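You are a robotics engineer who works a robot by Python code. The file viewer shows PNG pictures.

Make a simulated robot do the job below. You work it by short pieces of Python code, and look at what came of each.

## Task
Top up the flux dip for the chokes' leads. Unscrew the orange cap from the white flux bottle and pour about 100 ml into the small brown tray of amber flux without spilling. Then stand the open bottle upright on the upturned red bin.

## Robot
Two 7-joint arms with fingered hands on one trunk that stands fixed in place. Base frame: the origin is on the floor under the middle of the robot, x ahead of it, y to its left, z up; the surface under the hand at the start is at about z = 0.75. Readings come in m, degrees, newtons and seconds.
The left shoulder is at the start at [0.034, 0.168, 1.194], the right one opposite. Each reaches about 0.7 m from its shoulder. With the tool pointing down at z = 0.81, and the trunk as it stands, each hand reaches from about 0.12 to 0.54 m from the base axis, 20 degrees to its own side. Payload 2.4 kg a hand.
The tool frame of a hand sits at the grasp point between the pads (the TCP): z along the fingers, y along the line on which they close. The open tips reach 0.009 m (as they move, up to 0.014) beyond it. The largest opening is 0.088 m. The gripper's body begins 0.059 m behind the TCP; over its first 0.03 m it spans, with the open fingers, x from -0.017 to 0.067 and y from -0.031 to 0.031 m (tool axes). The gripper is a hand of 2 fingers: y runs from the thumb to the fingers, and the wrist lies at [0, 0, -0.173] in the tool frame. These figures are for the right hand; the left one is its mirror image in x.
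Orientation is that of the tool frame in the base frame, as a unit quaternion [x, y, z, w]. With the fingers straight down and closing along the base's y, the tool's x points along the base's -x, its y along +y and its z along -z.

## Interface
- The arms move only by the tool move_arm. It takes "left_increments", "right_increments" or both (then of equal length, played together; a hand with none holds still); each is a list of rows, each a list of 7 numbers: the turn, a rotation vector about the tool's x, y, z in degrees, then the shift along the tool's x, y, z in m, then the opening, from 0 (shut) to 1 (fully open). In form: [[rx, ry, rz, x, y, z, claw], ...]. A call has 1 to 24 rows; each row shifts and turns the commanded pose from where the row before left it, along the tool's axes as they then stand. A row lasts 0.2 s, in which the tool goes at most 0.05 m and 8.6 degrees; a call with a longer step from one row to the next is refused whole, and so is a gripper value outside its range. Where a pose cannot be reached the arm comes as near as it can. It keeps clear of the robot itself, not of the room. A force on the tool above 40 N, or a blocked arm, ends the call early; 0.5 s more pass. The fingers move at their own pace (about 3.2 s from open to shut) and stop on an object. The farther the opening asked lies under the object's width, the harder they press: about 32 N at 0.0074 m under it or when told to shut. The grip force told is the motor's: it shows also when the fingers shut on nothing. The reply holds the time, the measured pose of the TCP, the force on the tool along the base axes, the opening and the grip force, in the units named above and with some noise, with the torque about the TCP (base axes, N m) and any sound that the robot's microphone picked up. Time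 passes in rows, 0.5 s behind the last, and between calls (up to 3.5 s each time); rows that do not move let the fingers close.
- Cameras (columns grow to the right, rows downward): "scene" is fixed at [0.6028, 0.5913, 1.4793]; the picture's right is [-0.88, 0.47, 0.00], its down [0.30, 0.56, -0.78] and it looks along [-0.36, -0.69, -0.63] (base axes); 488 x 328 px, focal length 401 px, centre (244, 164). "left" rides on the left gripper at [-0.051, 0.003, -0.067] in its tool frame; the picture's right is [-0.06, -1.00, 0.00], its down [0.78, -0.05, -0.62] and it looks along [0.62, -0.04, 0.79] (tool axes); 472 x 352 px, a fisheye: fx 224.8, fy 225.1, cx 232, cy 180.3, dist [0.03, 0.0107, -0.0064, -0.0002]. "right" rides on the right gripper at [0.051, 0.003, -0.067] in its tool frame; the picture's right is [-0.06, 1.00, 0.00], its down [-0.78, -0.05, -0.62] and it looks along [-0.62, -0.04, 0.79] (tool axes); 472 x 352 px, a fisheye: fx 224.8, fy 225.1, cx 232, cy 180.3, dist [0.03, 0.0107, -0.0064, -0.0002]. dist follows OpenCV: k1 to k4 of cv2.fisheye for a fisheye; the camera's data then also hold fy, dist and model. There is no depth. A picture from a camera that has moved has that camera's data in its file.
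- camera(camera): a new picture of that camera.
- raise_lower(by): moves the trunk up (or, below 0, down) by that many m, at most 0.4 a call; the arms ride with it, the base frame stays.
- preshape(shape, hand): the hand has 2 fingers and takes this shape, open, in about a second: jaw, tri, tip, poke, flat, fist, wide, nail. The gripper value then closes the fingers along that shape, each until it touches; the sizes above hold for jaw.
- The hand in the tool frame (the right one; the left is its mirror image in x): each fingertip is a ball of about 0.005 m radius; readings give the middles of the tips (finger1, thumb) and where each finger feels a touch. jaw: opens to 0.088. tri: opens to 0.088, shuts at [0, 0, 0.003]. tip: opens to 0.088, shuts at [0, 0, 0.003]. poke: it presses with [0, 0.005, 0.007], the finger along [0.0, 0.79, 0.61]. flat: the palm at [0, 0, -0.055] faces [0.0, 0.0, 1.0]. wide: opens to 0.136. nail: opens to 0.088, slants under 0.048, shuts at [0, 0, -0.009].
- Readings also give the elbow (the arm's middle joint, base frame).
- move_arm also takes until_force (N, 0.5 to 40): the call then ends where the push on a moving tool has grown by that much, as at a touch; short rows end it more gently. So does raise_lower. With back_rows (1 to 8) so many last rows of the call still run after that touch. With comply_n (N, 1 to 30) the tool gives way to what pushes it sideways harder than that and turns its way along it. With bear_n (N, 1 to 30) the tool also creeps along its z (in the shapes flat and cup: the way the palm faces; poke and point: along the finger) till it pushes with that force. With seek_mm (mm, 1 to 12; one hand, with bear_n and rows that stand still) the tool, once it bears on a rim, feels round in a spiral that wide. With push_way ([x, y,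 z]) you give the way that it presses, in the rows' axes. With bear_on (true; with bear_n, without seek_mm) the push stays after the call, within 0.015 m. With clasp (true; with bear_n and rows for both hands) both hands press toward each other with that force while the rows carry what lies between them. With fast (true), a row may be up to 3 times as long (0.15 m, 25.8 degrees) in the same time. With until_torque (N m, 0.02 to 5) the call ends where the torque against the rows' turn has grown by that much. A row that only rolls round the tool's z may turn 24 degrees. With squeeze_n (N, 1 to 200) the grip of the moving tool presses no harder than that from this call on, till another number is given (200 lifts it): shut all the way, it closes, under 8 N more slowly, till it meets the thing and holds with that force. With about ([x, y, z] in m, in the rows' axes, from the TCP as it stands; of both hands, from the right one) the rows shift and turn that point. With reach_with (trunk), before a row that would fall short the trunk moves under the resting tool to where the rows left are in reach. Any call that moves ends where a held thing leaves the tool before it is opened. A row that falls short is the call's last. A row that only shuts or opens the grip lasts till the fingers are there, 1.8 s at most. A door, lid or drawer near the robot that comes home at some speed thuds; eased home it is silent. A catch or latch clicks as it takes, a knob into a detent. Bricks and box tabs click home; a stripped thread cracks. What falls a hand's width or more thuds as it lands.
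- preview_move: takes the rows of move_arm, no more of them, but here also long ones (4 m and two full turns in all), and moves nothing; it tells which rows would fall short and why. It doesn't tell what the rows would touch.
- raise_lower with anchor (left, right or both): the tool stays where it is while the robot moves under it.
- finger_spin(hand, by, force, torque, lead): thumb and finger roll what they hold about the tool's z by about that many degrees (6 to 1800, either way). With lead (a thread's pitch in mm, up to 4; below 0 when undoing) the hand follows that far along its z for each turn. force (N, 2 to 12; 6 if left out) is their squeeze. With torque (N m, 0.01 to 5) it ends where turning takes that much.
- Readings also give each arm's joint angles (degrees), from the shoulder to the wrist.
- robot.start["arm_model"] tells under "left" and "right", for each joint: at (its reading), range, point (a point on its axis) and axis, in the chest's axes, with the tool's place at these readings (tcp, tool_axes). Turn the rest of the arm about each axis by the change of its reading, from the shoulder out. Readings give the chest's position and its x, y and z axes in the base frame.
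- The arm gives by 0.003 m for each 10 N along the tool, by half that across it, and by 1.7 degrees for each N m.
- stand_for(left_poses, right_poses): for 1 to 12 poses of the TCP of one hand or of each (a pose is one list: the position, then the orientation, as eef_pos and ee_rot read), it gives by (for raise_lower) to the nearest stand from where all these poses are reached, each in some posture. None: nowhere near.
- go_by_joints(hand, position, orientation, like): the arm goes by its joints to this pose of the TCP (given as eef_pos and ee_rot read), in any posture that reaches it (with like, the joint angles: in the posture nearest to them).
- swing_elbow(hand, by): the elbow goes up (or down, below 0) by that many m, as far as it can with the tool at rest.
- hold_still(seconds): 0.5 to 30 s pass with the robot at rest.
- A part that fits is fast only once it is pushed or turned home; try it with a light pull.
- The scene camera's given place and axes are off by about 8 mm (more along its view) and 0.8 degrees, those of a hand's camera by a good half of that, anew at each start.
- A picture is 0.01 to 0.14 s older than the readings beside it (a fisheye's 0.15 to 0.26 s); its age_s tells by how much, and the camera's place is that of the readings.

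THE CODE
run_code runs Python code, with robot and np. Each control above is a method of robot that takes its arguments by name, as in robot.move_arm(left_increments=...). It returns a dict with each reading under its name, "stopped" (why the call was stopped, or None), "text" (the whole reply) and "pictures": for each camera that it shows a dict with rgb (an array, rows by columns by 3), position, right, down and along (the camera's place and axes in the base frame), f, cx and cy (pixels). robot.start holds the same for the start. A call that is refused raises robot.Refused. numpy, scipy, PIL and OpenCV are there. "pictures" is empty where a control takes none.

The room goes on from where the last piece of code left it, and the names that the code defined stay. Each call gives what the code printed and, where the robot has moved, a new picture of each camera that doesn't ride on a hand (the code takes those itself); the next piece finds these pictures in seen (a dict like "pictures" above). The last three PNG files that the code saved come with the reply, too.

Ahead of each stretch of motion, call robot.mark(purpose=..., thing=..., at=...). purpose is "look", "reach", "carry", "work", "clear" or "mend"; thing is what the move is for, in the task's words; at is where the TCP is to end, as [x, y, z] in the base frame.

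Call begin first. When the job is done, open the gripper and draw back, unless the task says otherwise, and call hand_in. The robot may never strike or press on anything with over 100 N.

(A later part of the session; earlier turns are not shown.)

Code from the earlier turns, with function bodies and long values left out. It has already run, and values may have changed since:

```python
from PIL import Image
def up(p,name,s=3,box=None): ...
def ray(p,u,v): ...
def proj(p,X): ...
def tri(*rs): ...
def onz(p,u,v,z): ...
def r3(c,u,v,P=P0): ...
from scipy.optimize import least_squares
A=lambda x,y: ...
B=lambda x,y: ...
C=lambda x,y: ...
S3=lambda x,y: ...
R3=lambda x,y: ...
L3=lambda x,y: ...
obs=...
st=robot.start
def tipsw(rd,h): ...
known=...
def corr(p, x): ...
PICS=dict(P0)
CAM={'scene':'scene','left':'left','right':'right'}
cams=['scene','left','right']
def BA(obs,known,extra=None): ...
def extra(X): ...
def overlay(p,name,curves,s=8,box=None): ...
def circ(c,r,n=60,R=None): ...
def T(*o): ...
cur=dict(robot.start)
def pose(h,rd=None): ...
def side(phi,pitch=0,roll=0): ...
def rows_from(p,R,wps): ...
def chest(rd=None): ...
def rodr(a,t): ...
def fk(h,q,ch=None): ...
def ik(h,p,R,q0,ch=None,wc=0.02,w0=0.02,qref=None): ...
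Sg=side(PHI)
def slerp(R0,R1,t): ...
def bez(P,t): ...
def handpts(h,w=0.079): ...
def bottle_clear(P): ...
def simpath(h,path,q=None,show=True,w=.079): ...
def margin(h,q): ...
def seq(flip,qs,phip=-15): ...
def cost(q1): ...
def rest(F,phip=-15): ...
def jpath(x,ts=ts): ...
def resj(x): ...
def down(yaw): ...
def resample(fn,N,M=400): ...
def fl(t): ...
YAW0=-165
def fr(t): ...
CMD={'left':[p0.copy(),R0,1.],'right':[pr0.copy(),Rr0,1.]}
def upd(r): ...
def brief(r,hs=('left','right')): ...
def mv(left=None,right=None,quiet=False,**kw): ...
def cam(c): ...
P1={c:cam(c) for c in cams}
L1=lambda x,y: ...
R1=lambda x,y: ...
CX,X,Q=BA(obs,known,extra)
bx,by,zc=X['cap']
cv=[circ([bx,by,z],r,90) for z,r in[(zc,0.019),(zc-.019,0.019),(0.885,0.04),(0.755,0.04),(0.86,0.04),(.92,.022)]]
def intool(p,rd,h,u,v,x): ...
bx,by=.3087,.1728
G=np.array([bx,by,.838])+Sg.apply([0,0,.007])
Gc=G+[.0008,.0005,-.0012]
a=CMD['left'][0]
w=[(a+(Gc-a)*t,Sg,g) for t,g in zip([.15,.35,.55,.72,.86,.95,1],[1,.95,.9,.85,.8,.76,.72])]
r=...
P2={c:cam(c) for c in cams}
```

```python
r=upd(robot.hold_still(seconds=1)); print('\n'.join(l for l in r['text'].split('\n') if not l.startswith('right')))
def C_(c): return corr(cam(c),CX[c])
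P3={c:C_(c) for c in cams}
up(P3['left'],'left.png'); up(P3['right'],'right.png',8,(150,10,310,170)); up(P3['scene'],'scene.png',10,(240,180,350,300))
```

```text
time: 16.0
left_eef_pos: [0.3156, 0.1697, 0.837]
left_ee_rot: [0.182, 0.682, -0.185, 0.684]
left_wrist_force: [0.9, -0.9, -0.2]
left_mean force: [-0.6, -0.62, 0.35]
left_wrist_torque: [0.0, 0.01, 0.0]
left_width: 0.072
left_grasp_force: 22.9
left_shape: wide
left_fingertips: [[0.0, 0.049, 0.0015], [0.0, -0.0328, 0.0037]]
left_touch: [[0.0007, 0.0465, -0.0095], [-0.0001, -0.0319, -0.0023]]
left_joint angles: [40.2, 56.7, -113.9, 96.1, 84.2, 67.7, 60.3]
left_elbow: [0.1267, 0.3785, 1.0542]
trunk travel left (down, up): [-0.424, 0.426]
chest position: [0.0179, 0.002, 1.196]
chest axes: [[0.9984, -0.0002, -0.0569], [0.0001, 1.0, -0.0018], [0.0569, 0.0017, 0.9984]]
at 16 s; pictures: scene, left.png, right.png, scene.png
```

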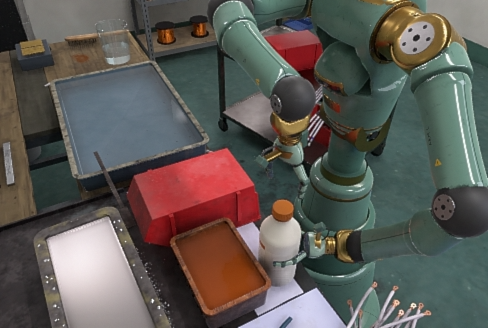

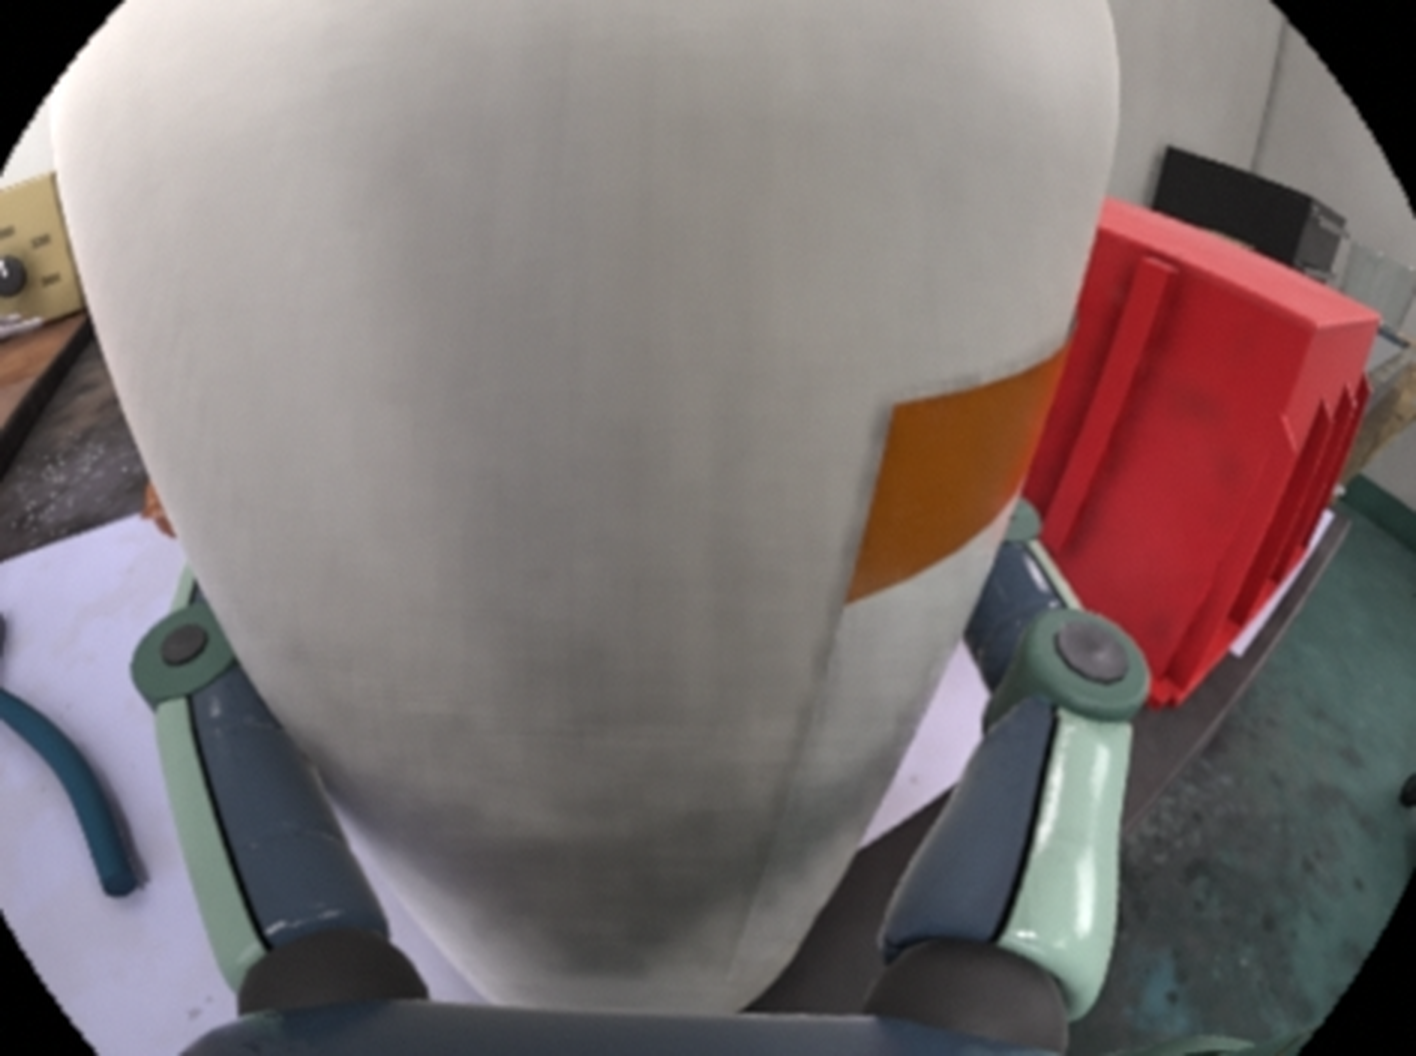

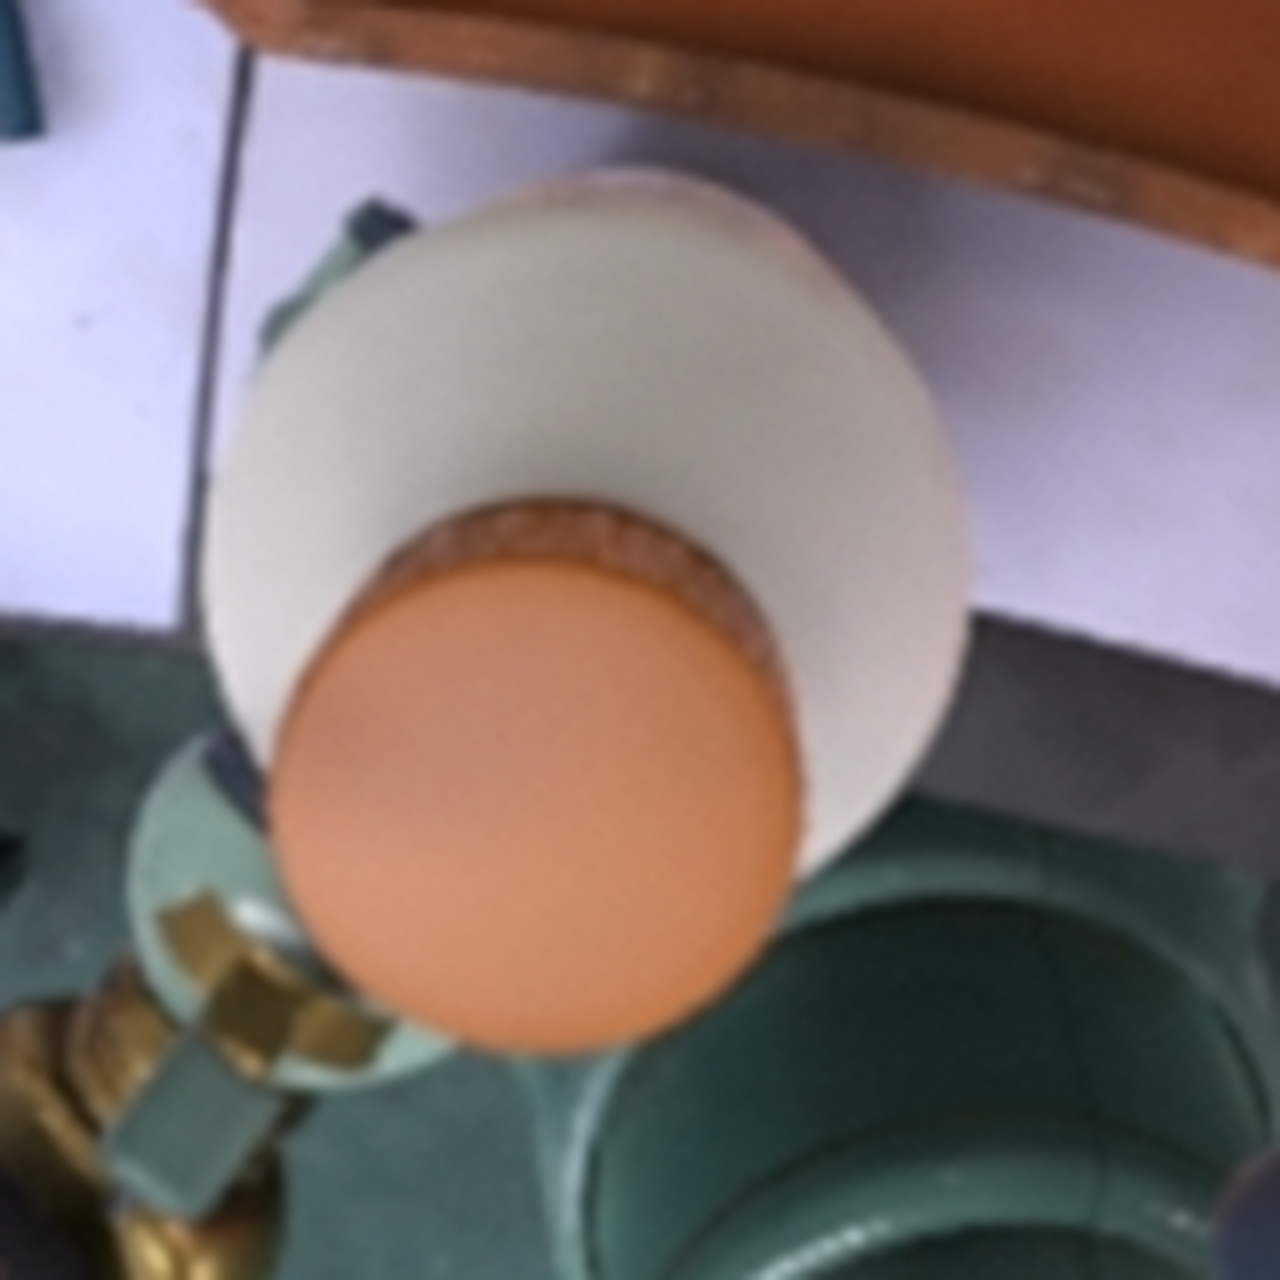

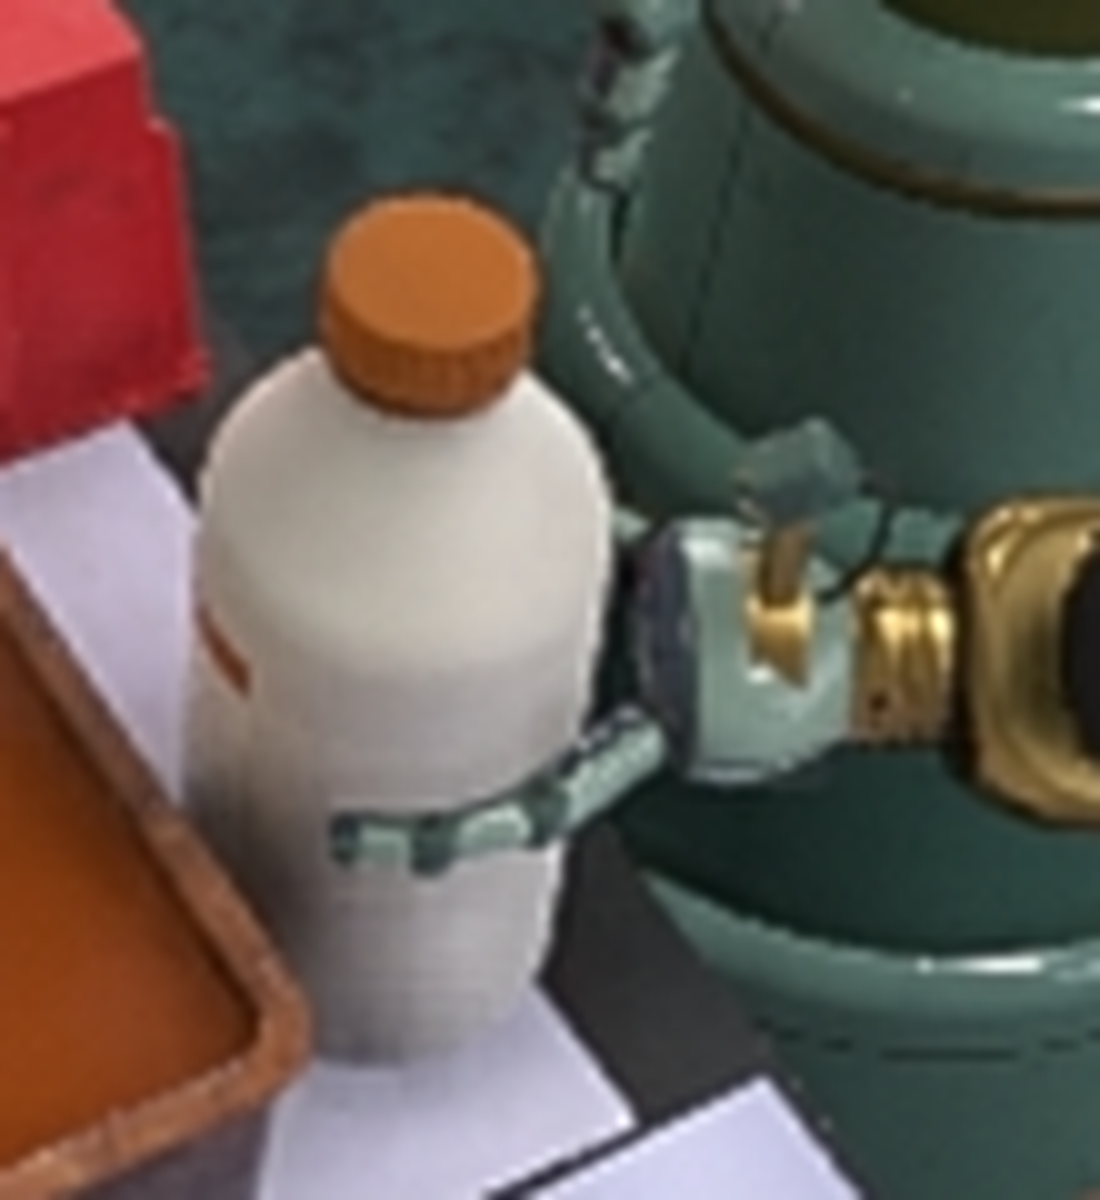

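```python
def linedist(o,d,c,a):
    n=np.cross(d,a); n/=np.linalg.norm(n); return abs((o-c)@n)
def fitaxis(p,pts,z,c0,r=.04):
    rs=[ray(p,u/3-.5,v/3-.5) for u,v in pts]
    def f(x):
        a=np.array([x[2],x[3],1.]);a/=np.linalg.norm(a)
        return [linedist(o,d,np.array([x[0],x[1],z]),a)-r for o,d in rs]
    s=least_squares(f,[c0[0],c0[1],0,0]); return (s.x[:2]*1000).round(1),np.degrees(s.x[2:]).round(2),np.abs(s.fun).max().round(4)
print('before',fitaxis(Q['left1'],[(486,190),(494,320),(511,480),(524,570),(857,190),(846,290),(821,460),(797,580)],.838,[bx,by]))
print('now',fitaxis(P3['left'],[(68,220),(91,315),(148,480),(196,570),(330,790),(430,940),(1103,200),(1075,320),(1020,497),(962,640),(860,848),(820,920)],.838,[bx,by]))
c_now=tri(ray(P3['right'],150+537/8-.5,10+807/8-.5),ray(P3['scene'],240+432/10-.5,180+271/10-.5)); print(c_now[0]*1000,c_now[1])
print(onz(P3['right'],150+537/8-.5,10+807/8-.5,.951)*1000, onz(Q['right1'],170+530/9-.5,25+822/9-.5,.95)*1000)
r=robot.camera(camera='left'); print(r.keys())
```

```text
before (array([308.4, 173.3]), array([ 1.45, -0.15]), np.float64(0.0005))
now (array([311.3, 177. ]), array([0.41, 0.58]), np.float64(0.0008))
[310.174 177.96  947.928] [np.float64(0.0006278774505755076), np.float64(0.0006278774505754912)]
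[312.034 177.835 951.   ] [309.599 172.238 950.   ]
dict_keys(['stopped', 'text', 'taken', 'pictures'])
at 16 s; pictures: none, as the robot has not moved
```

```python
offR=np.array([.0014,.0008,-.0018])
cp=np.array([.3115,.178,.942])
robot.mark(purpose='reach',thing='orange cap',at=cp.tolist())
a=CMD['right'][0].copy(); b=cp+offR; Rr=down(YAW0)
w=[(np.r_[(a+(b-a)*min(1,t*1.6))[:2],(a+(b-a)*t)[2]],Rr,g) for t,g in zip([.2,.45,.7,.9,1],[.7,.68,.65,.62,.6])]
r=mv(right=w)
p=C_('right'); up(p,'a.png')
print(onz(p,232,180,.95))
if not r['stopped'] and np.linalg.norm(cur['right_wrist_force'])<3:
    r=mv(right=[(b,Rr,.2),(b,Rr,.2),(b,Rr,.2)]); print(r['text'])
up(C_('right'),'right.png'); up(C_('scene'),'scene.png',8,(230,150,360,300))
```

```text
t 17.4 stopped None {}
  left [0.3156, 0.1698, 0.8371] err mm [0.  0.  0.3] deg [-0.1 -0.1 -0.1] F [0.7, -0.4, 0.7] T [-0.05, 0.0, 0.0] w 0.068 32.1 q [40.2, 56.7, -113.9, 96.1, 84.2, 67.7, 60.3]
  right [0.3123, 0.1777, 0.9394] err mm [-0.6 -1.1 -0.8] deg [0.1 0.1 0.1] F [-0.2, 0.0, -0.2] T [0.02, 0.0, -0.03] w 0.0527 0.0 q [92.5, -16.8, -107.1, 74.4, 94.0, -73.4, 165.7]
[0.317 0.174 0.95 ]
t 18.7 stopped None {}
  left [0.3154, 0.1697, 0.837] err mm [-0.2 -0.1  0.2] deg [ 0.1 -0.1  0.1] F [0.0, -1.3, -0.2] T [0.13, -0.02, 0.12] w 0.0674 31.9 q [40.1, 56.7, -113.8, 96.3, 84.4, 67.7, 59.8]
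  right [0.3122, 0.1779, 0.9389] err mm [-0.7 -0.9 -1.3] deg [ 0.1  0.1 -0.2] F [0.8, 0.3, 0.1] T [0.01, 0.04, -0.1] w 0.0323 31.5 q [92.5, -16.8, -107.1, 74.4, 94.0, -73.3, 165.9]
time: 18.7
left_eef_pos: [0.3154, 0.1697, 0.837]
left_ee_rot: [0.183, 0.683, -0.182, 0.684]
left_wrist_force: [0.0, -1.3, -0.2]
left_mean force: [0.57, -1.31, 0.18]
left_wrist_torque: [0.13, -0.02, 0.12]
left_width: 0.0674
left_grasp_force: 31.9
left_shape: wide
left_fingertips: [[-0.0001, 0.0481, 0.0008], [0.0005, -0.0335, 0.0046]]
left_touch: [[0.0002, 0.0476, -0.0068], [0.0002, -0.0317, -0.0032]]
left_joint angles: [40.1, 56.7, -113.8, 96.3, 84.4, 67.7, 59.8]
left_elbow: [0.1284, 0.3819, 1.0499]
right_eef_pos: [0.3122, 0.1779, 0.9389]
right_ee_rot: [0.992, 0.129, -0.001, -0.001]
right_wrist_force: [0.8, 0.3, 0.1]
right_mean force: [-0.04, 0.82, 0.06]
right_wrist_torque: [0.01, 0.04, -0.1]
right_width: 0.0323
right_grasp_force: 31.5
right_shape: jaw
right_fingertips: [[-0.0005, 0.0194, 0.0028], [-0.0003, -0.0215, 0.0019]]
right_touch: [[0.0, 0.0176, 0.002], [0.0001, -0.0199, 0.0016]]
right_joint angles: [92.5, -16.8, -107.1, 74.4, 94.0, -73.3, 165.9]
right_elbow: [0.2858, -0.066, 1.1842]
right joints allow a turn about the tool's z of: [10.0, -330.0]
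trunk travel left (down, up): [-0.424, 0.426]
chest position: [0.0169, 0.0028, 1.1953]
chest axes: [[0.9984, -0.0001, -0.057], [0.0, 1.0, -0.002], [0.057, 0.002, 0.9984]]
at 19 s; pictures: scene, a.png, right.png, scene.png
```

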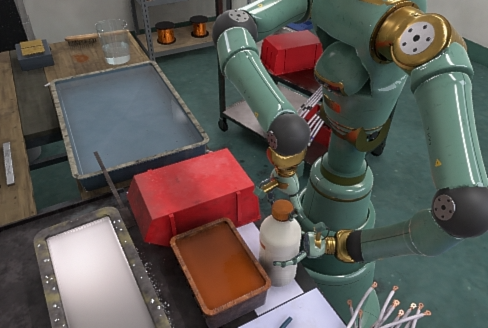

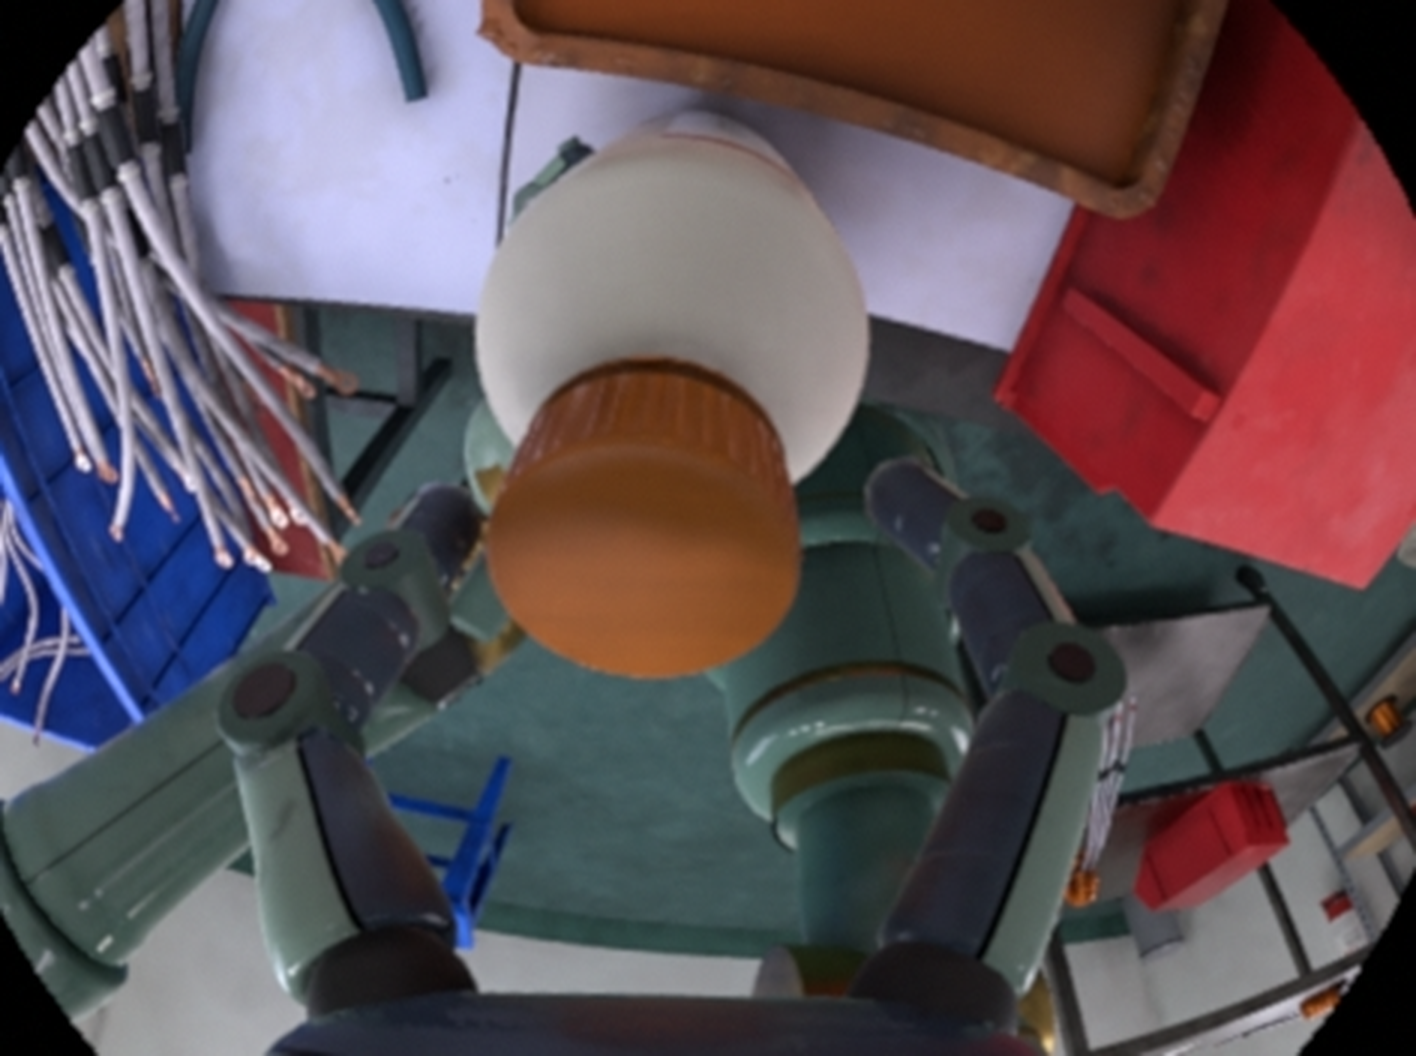

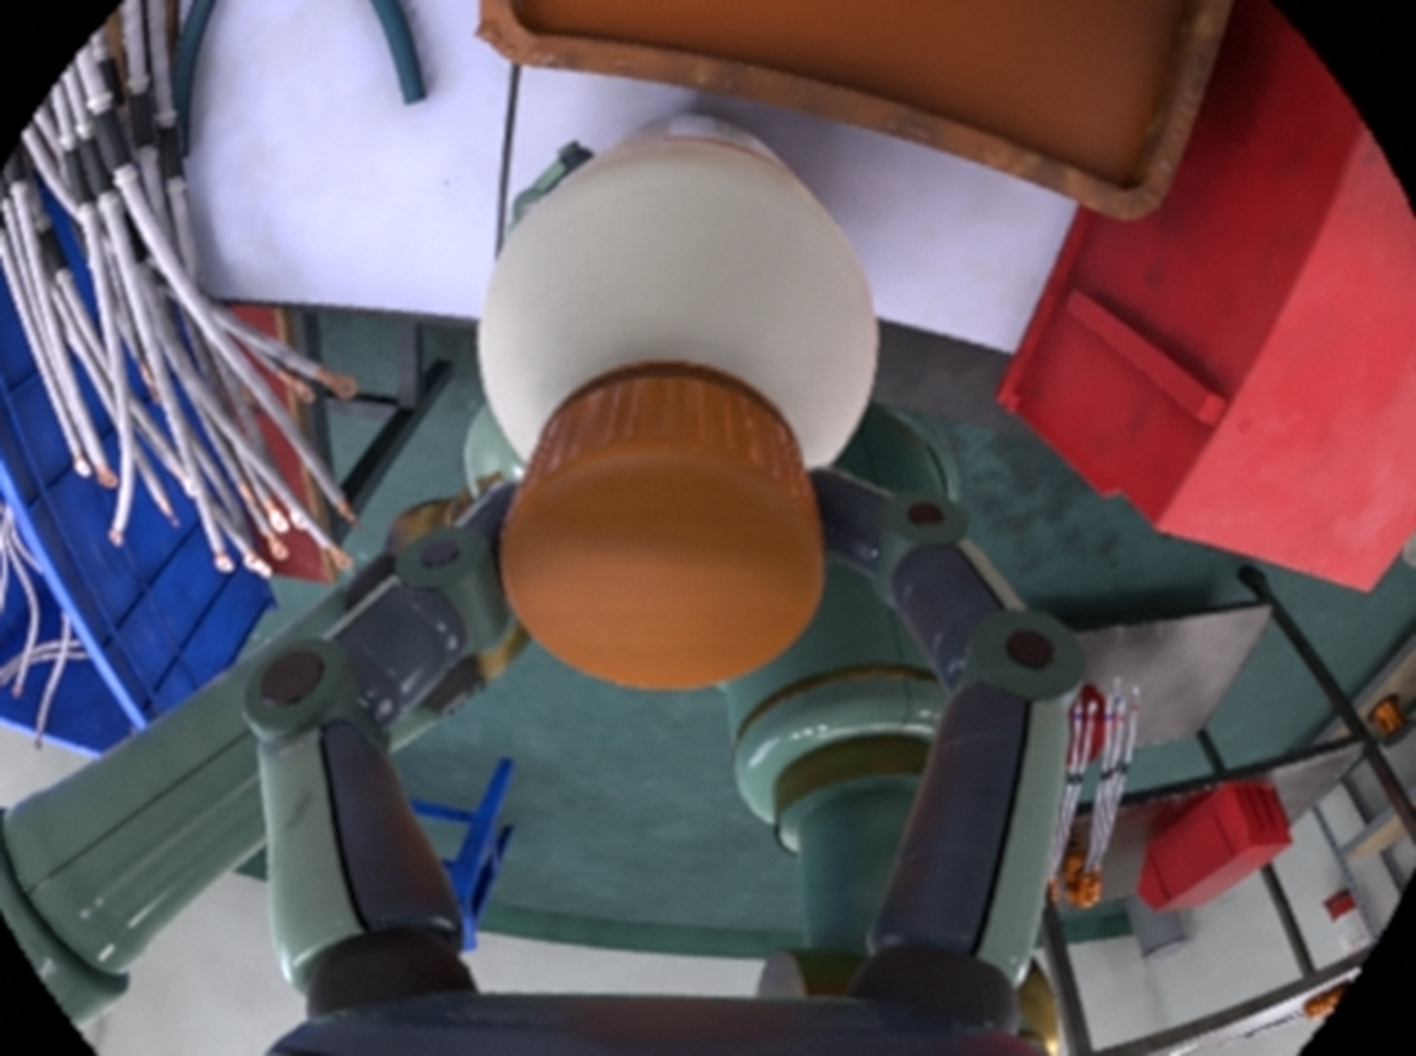

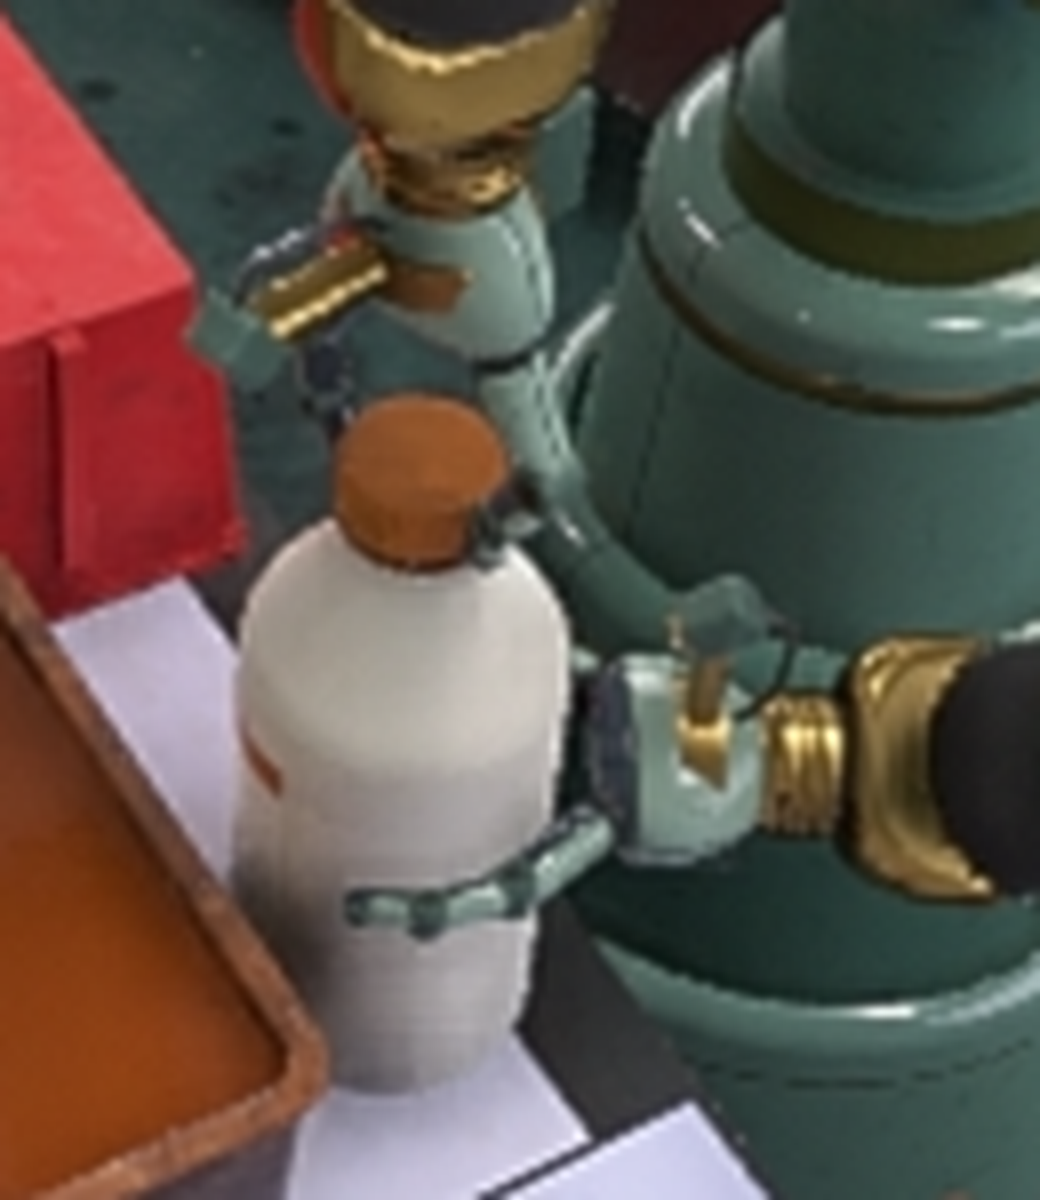

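```python
robot.mark(purpose='work',thing='orange cap',at=(cp+[0,0,.003]).tolist())
pl0=C_('left')
b0=CMD['right'][0].copy()
def turn(ds,pitch=.003): return [(b0+[0,0,pitch*d/360],down(YAW0+d),.2) for d in ds]
r=mv(right=turn([3,8,15,23,31,39,47,55])); print([l for l in r['text'].split('\n') if 'touch' in l or 'tips' in l or 'sound' in l])
pl=C_('left')
Image.fromarray(np.hstack([pl0['rgb'],pl['rgb']])).resize((1888,704)).save('a.png')
up(C_('right'),'right.png')
```

```text
t 20.8 stopped None {}
  left [0.3157, 0.17, 0.8369] err mm [0.1 0.2 0.1] deg [0. 0. 0.] F [-0.6, -1.7, -0.5] T [0.1, -0.01, 0.01] w 0.0672 32.8 q [40.3, 56.9, -113.8, 96.4, 84.3, 67.5, 59.9]
  right [0.3131, 0.1785, 0.9404] err mm [ 0.2 -0.3 -0.3] deg [0.  0.2 0. ] F [0.1, 1.7, 0.2] T [-0.04, 0.01, -0.01] w 0.032 14.8 q [91.5, -16.6, -105.6, 74.1, 92.6, -74.8, 110.6]
['left_fingertips: [[-0.0001, 0.0481, 0.0008], [0.0005, -0.0335, 0.0046]]', 'left_touch: [[-0.0002, 0.0457, -0.0063], [0.0011, -0.0315, -0.0022]]', 'right_fingertips: [[-0.0001, 0.0201, 0.0034], [-0.0003, -0.0215, 0.0019]]', 'right_touch: [[-0.0002, 0.0182, 0.0024], [0.0002, -0.0191, 0.0029]]']
at 21 s; pictures: scene, a.png, right.png
```

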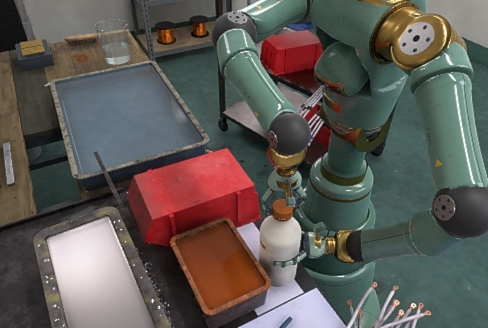

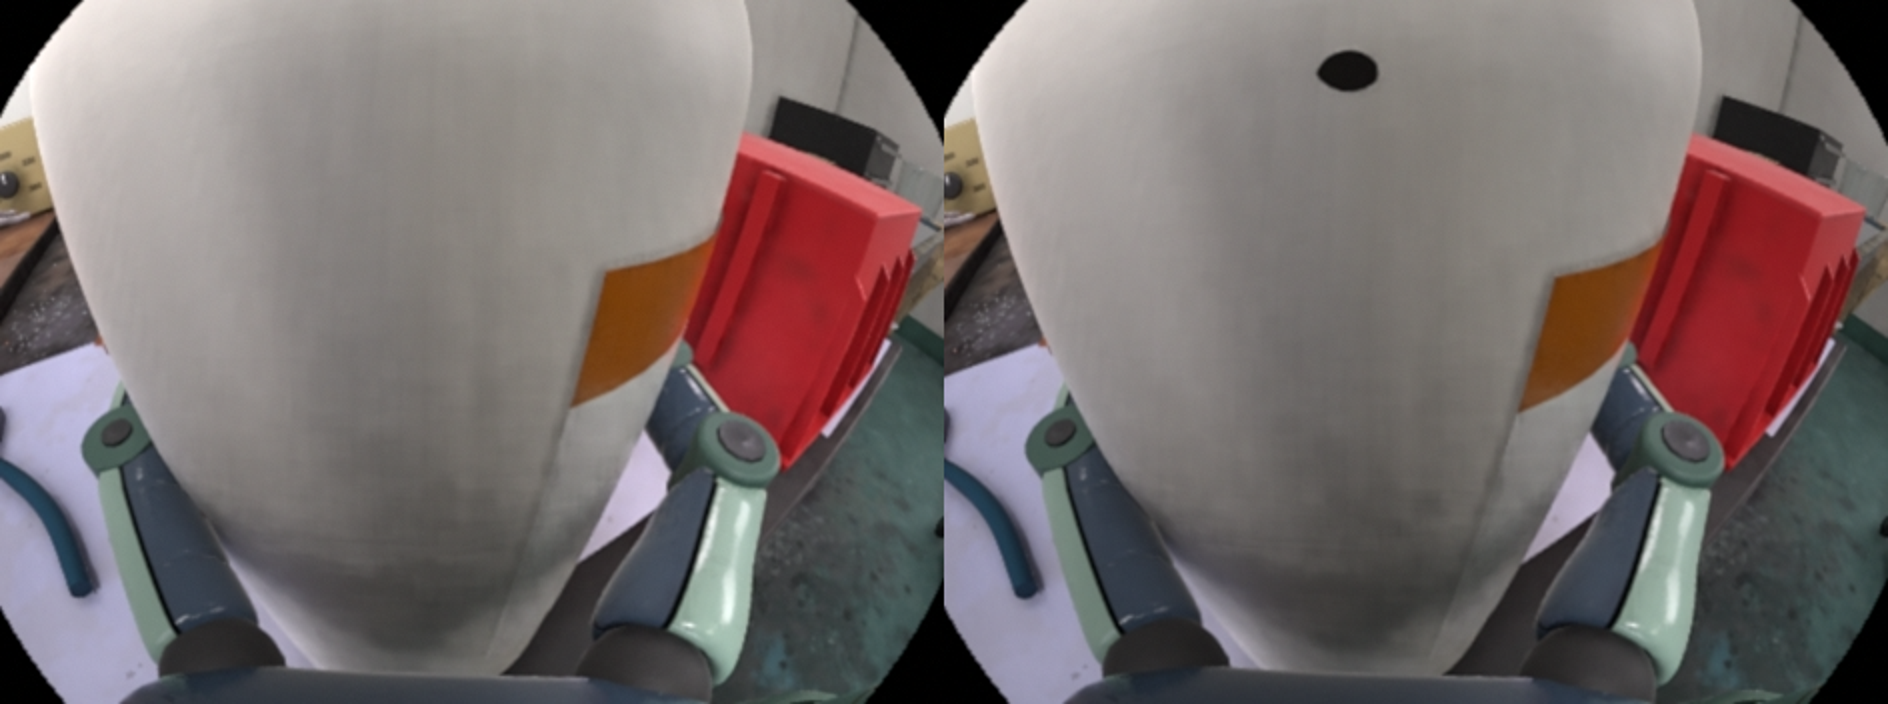

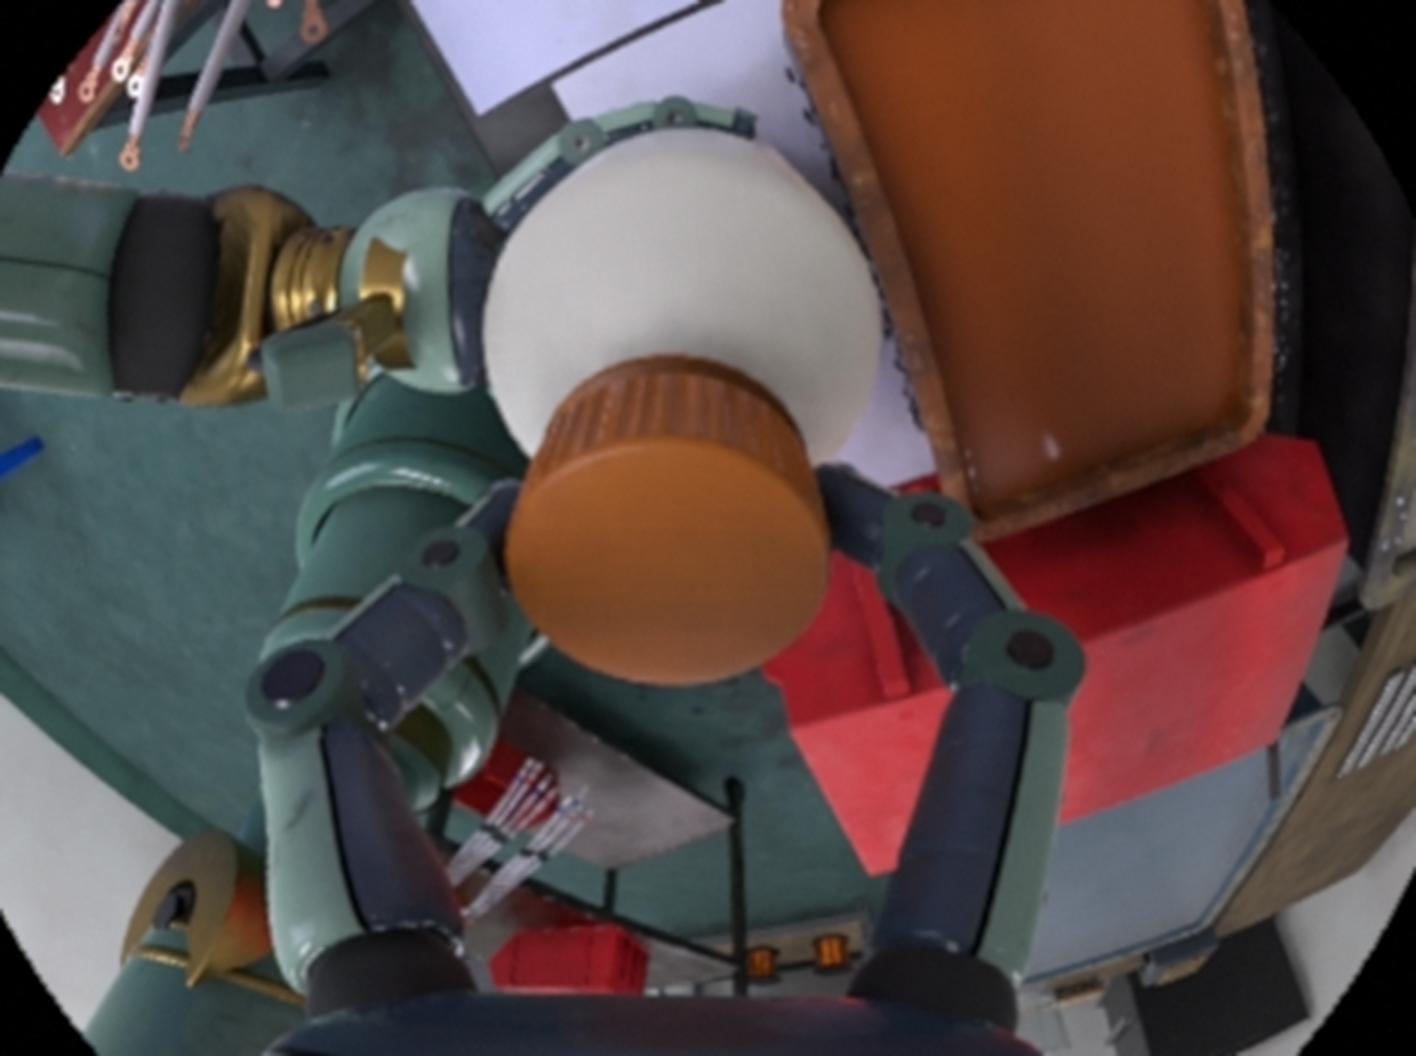

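```python
ds=list(np.linspace(55,330,15)[1:])
try:
    r=mv(right=turn(ds))
except robot.Refused as e:
    print('refused',e)
print(r['text'])
up(C_('left'),'left.png',2);up(C_('right'),'right.png'); up(C_('scene'),'scene.png',8,(230,150,360,300))
```

```text
t 24.1 stopped None {}
  left [0.3156, 0.17, 0.8369] err mm [0.  0.2 0.1] deg [-0.1 -0.1  0.1] F [-1.1, -0.9, -0.9] T [0.03, -0.03, 0.01] w 0.0672 32.5 q [40.3, 56.9, -113.9, 96.3, 84.2, 67.5, 60.1]
  right [0.3119, 0.1777, 0.9445] err mm [-1.  -1.1  1.6] deg [0.1 0.2 0.4] F [-0.1, 1.9, -0.2] T [-0.01, 0.0, 0.0] w 0.0313 14.7 q [89.9, -15.8, -103.1, 74.7, 90.1, -77.2, -164.4]
time: 24.1
left_eef_pos: [0.3156, 0.17, 0.8369]
left_ee_rot: [0.182, 0.683, -0.183, 0.684]
left_wrist_force: [-1.1, -0.9, -0.9]
left_wrist_torque: [0.03, -0.03, 0.01]
left_width: 0.0672
left_grasp_force: 32.5
left_shape: wide
left_fingertips: [[-0.0001, 0.0481, 0.0008], [0.0005, -0.0335, 0.0046]]
left_touch: [[-0.0003, 0.0461, -0.0072], [0.0005, -0.0319, -0.003]]
left_joint angles: [40.3, 56.9, -113.9, 96.3, 84.2, 67.5, 60.1]
left_elbow: [0.1265, 0.3804, 1.0509]
right_eef_pos: [0.3119, 0.1777, 0.9445]
right_ee_rot: [0.992, -0.127, -0.002, -0.001]
right_wrist_force: [-0.1, 1.9, -0.2]
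right_wrist_torque: [-0.01, 0.0, 0.0]
right_width: 0.0313
right_grasp_force: 14.7
right_shape: jaw
right_fingertips: [[-0.0001, 0.0201, 0.0034], [-0.0002, -0.0213, 0.0032]]
right_touch: [[0.0005, 0.0181, 0.0033], [-0.0006, -0.0192, 0.0028]]
right_joint angles: [89.9, -15.8, -103.1, 74.7, 90.1, -77.2, -164.4]
right_elbow: [0.2839, -0.0675, 1.1739]
right joints allow a turn about the tool's z of: [340.0, 0.0]
trunk travel left (down, up): [-0.424, 0.426]
chest position: [0.0178, 0.0014, 1.1941]
chest axes: [[0.9984, -0.0001, -0.057], [0.0, 1.0, -0.002], [0.057, 0.002, 0.9984]]
at 24 s; pictures: scene, left.png, right.png, scene.png
```

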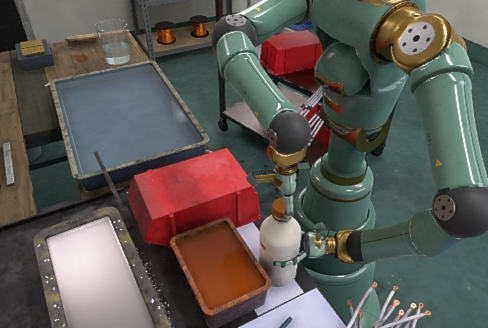

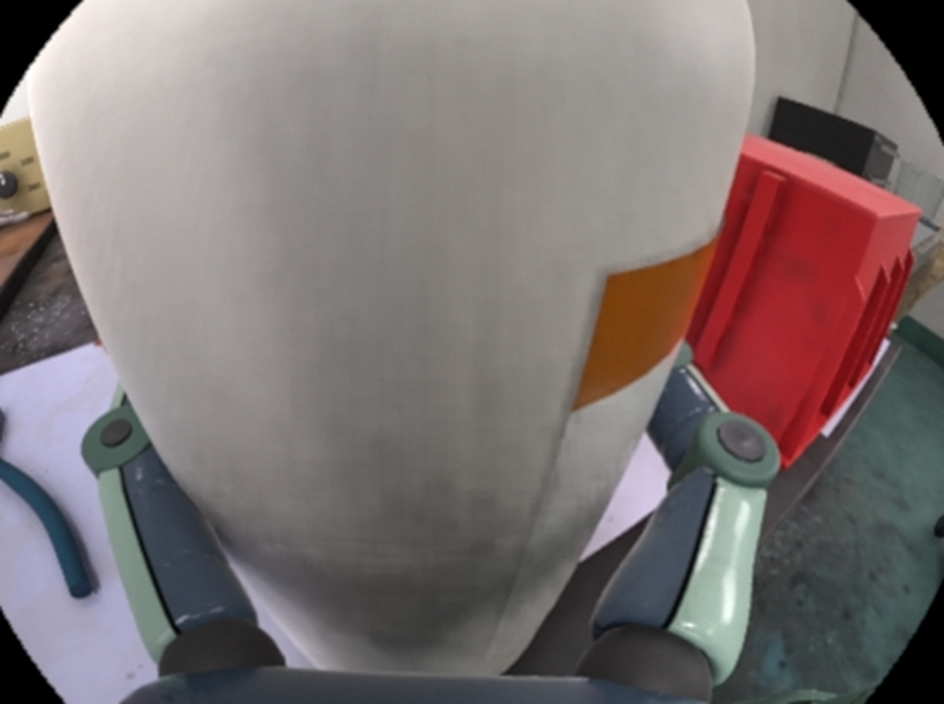

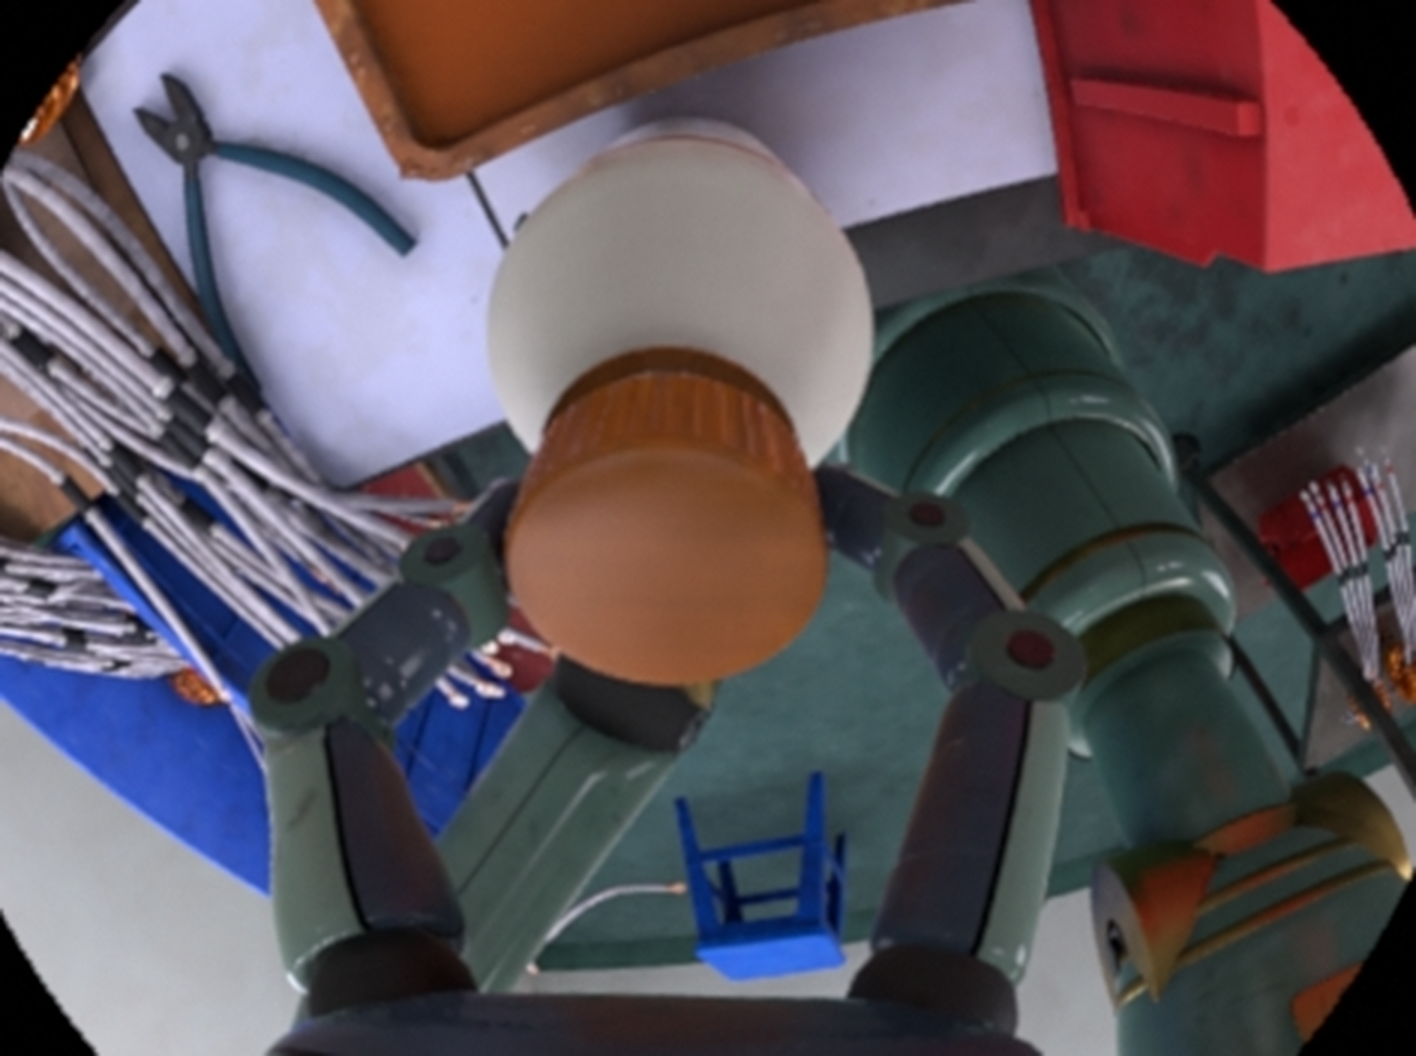

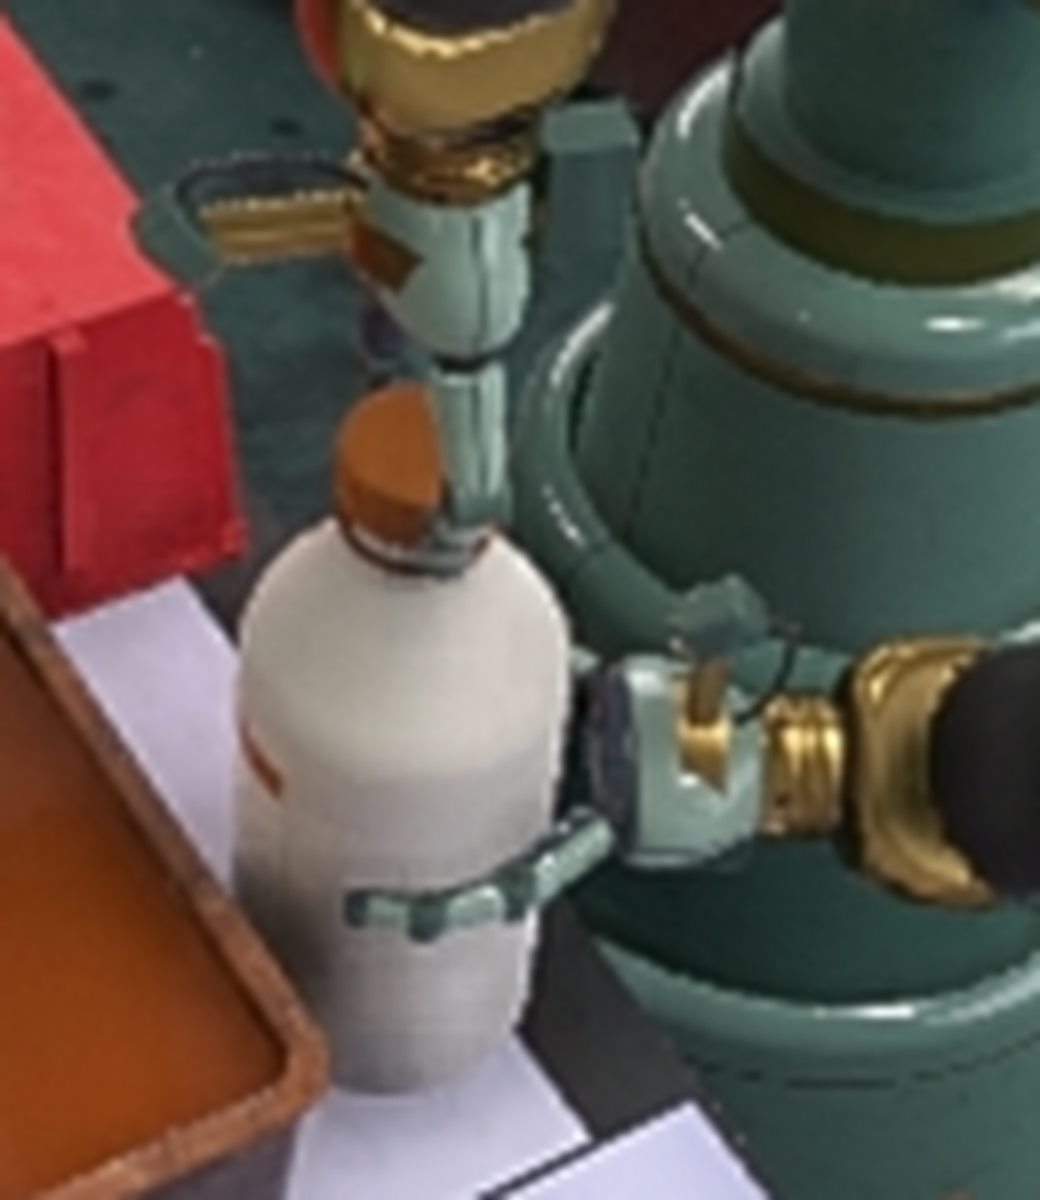

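```python
b1=CMD['right'][0].copy(); Rr=CMD['right'][1]
robot.mark(purpose='work',thing='orange cap',at=(b1+[0,0,.03]).tolist())
r=mv(right=[(b1+[0,0,z],Rr,.2) for z in(.001,.002,.003,.004,.005,.007,.010,.015,.02,.025,.03)],until_force=4)
print(r['text'])
PR=C_('right');up(PR,'right.png'); PS=C_('scene'); up(PS,'scene.png',8,(230,150,360,300))
```

```text
t 26.8 stopped None {}
  left [0.3157, 0.1699, 0.8369] err mm [0.1 0.1 0.1] deg [-0.1  0.  -0.1] F [0.3, -0.8, 0.9] T [-0.02, -0.01, -0.02] w 0.0672 31.6 q [40.1, 56.5, -113.9, 95.8, 84.2, 67.7, 60.4]
  right [0.3127, 0.1778, 0.9747] err mm [-0.2 -1.   1.8] deg [0.1 0.1 0.2] F [0.3, -0.3, -0.8] T [-0.02, 0.02, -0.02] w 0.0312 14.2 q [93.8, -15.3, -100.8, 76.2, 93.2, -79.3, -163.9]
time: 26.8
left_eef_pos: [0.3157, 0.1699, 0.8369]
left_ee_rot: [0.183, 0.683, -0.184, 0.683]
left_wrist_force: [0.3, -0.8, 0.9]
left_wrist_torque: [-0.02, -0.01, -0.02]
left_width: 0.0672
left_grasp_force: 31.6
left_shape: wide
left_fingertips: [[-0.0001, 0.0481, 0.0008], [0.0005, -0.0335, 0.0046]]
left_touch: [[-0.0006, 0.0459, -0.0067], [-0.0002, -0.0323, -0.0028]]
left_joint angles: [40.1, 56.5, -113.9, 95.8, 84.2, 67.7, 60.4]
left_elbow: [0.1266, 0.3786, 1.0531]
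right_eef_pos: [0.3127, 0.1778, 0.9747]
right_ee_rot: [0.992, -0.129, -0.001, -0.001]
right_wrist_force: [0.3, -0.3, -0.8]
right_wrist_torque: [-0.02, 0.02, -0.02]
right_width: 0.0312
right_grasp_force: 14.2
right_shape: jaw
right_fingertips: [[-0.0001, 0.0201, 0.0034], [-0.0002, -0.0213, 0.0032]]
right_touch: [[0.0, 0.0176, 0.0031], [0.0008, -0.0195, 0.0027]]
right_joint angles: [93.8, -15.3, -100.8, 76.2, 93.2, -79.3, -163.9]
right_elbow: [0.2867, -0.0702, 1.1909]
right joints allow a turn about the tool's z of: [340.0, 0.0]
trunk travel left (down, up): [-0.424, 0.426]
chest position: [0.0164, 0.0011, 1.195]
chest axes: [[0.9984, -0.0001, -0.0564], [0.0, 1.0, -0.0018], [0.0564, 0.0018, 0.9984]]
at 27 s; pictures: scene, right.png, scene.png
```

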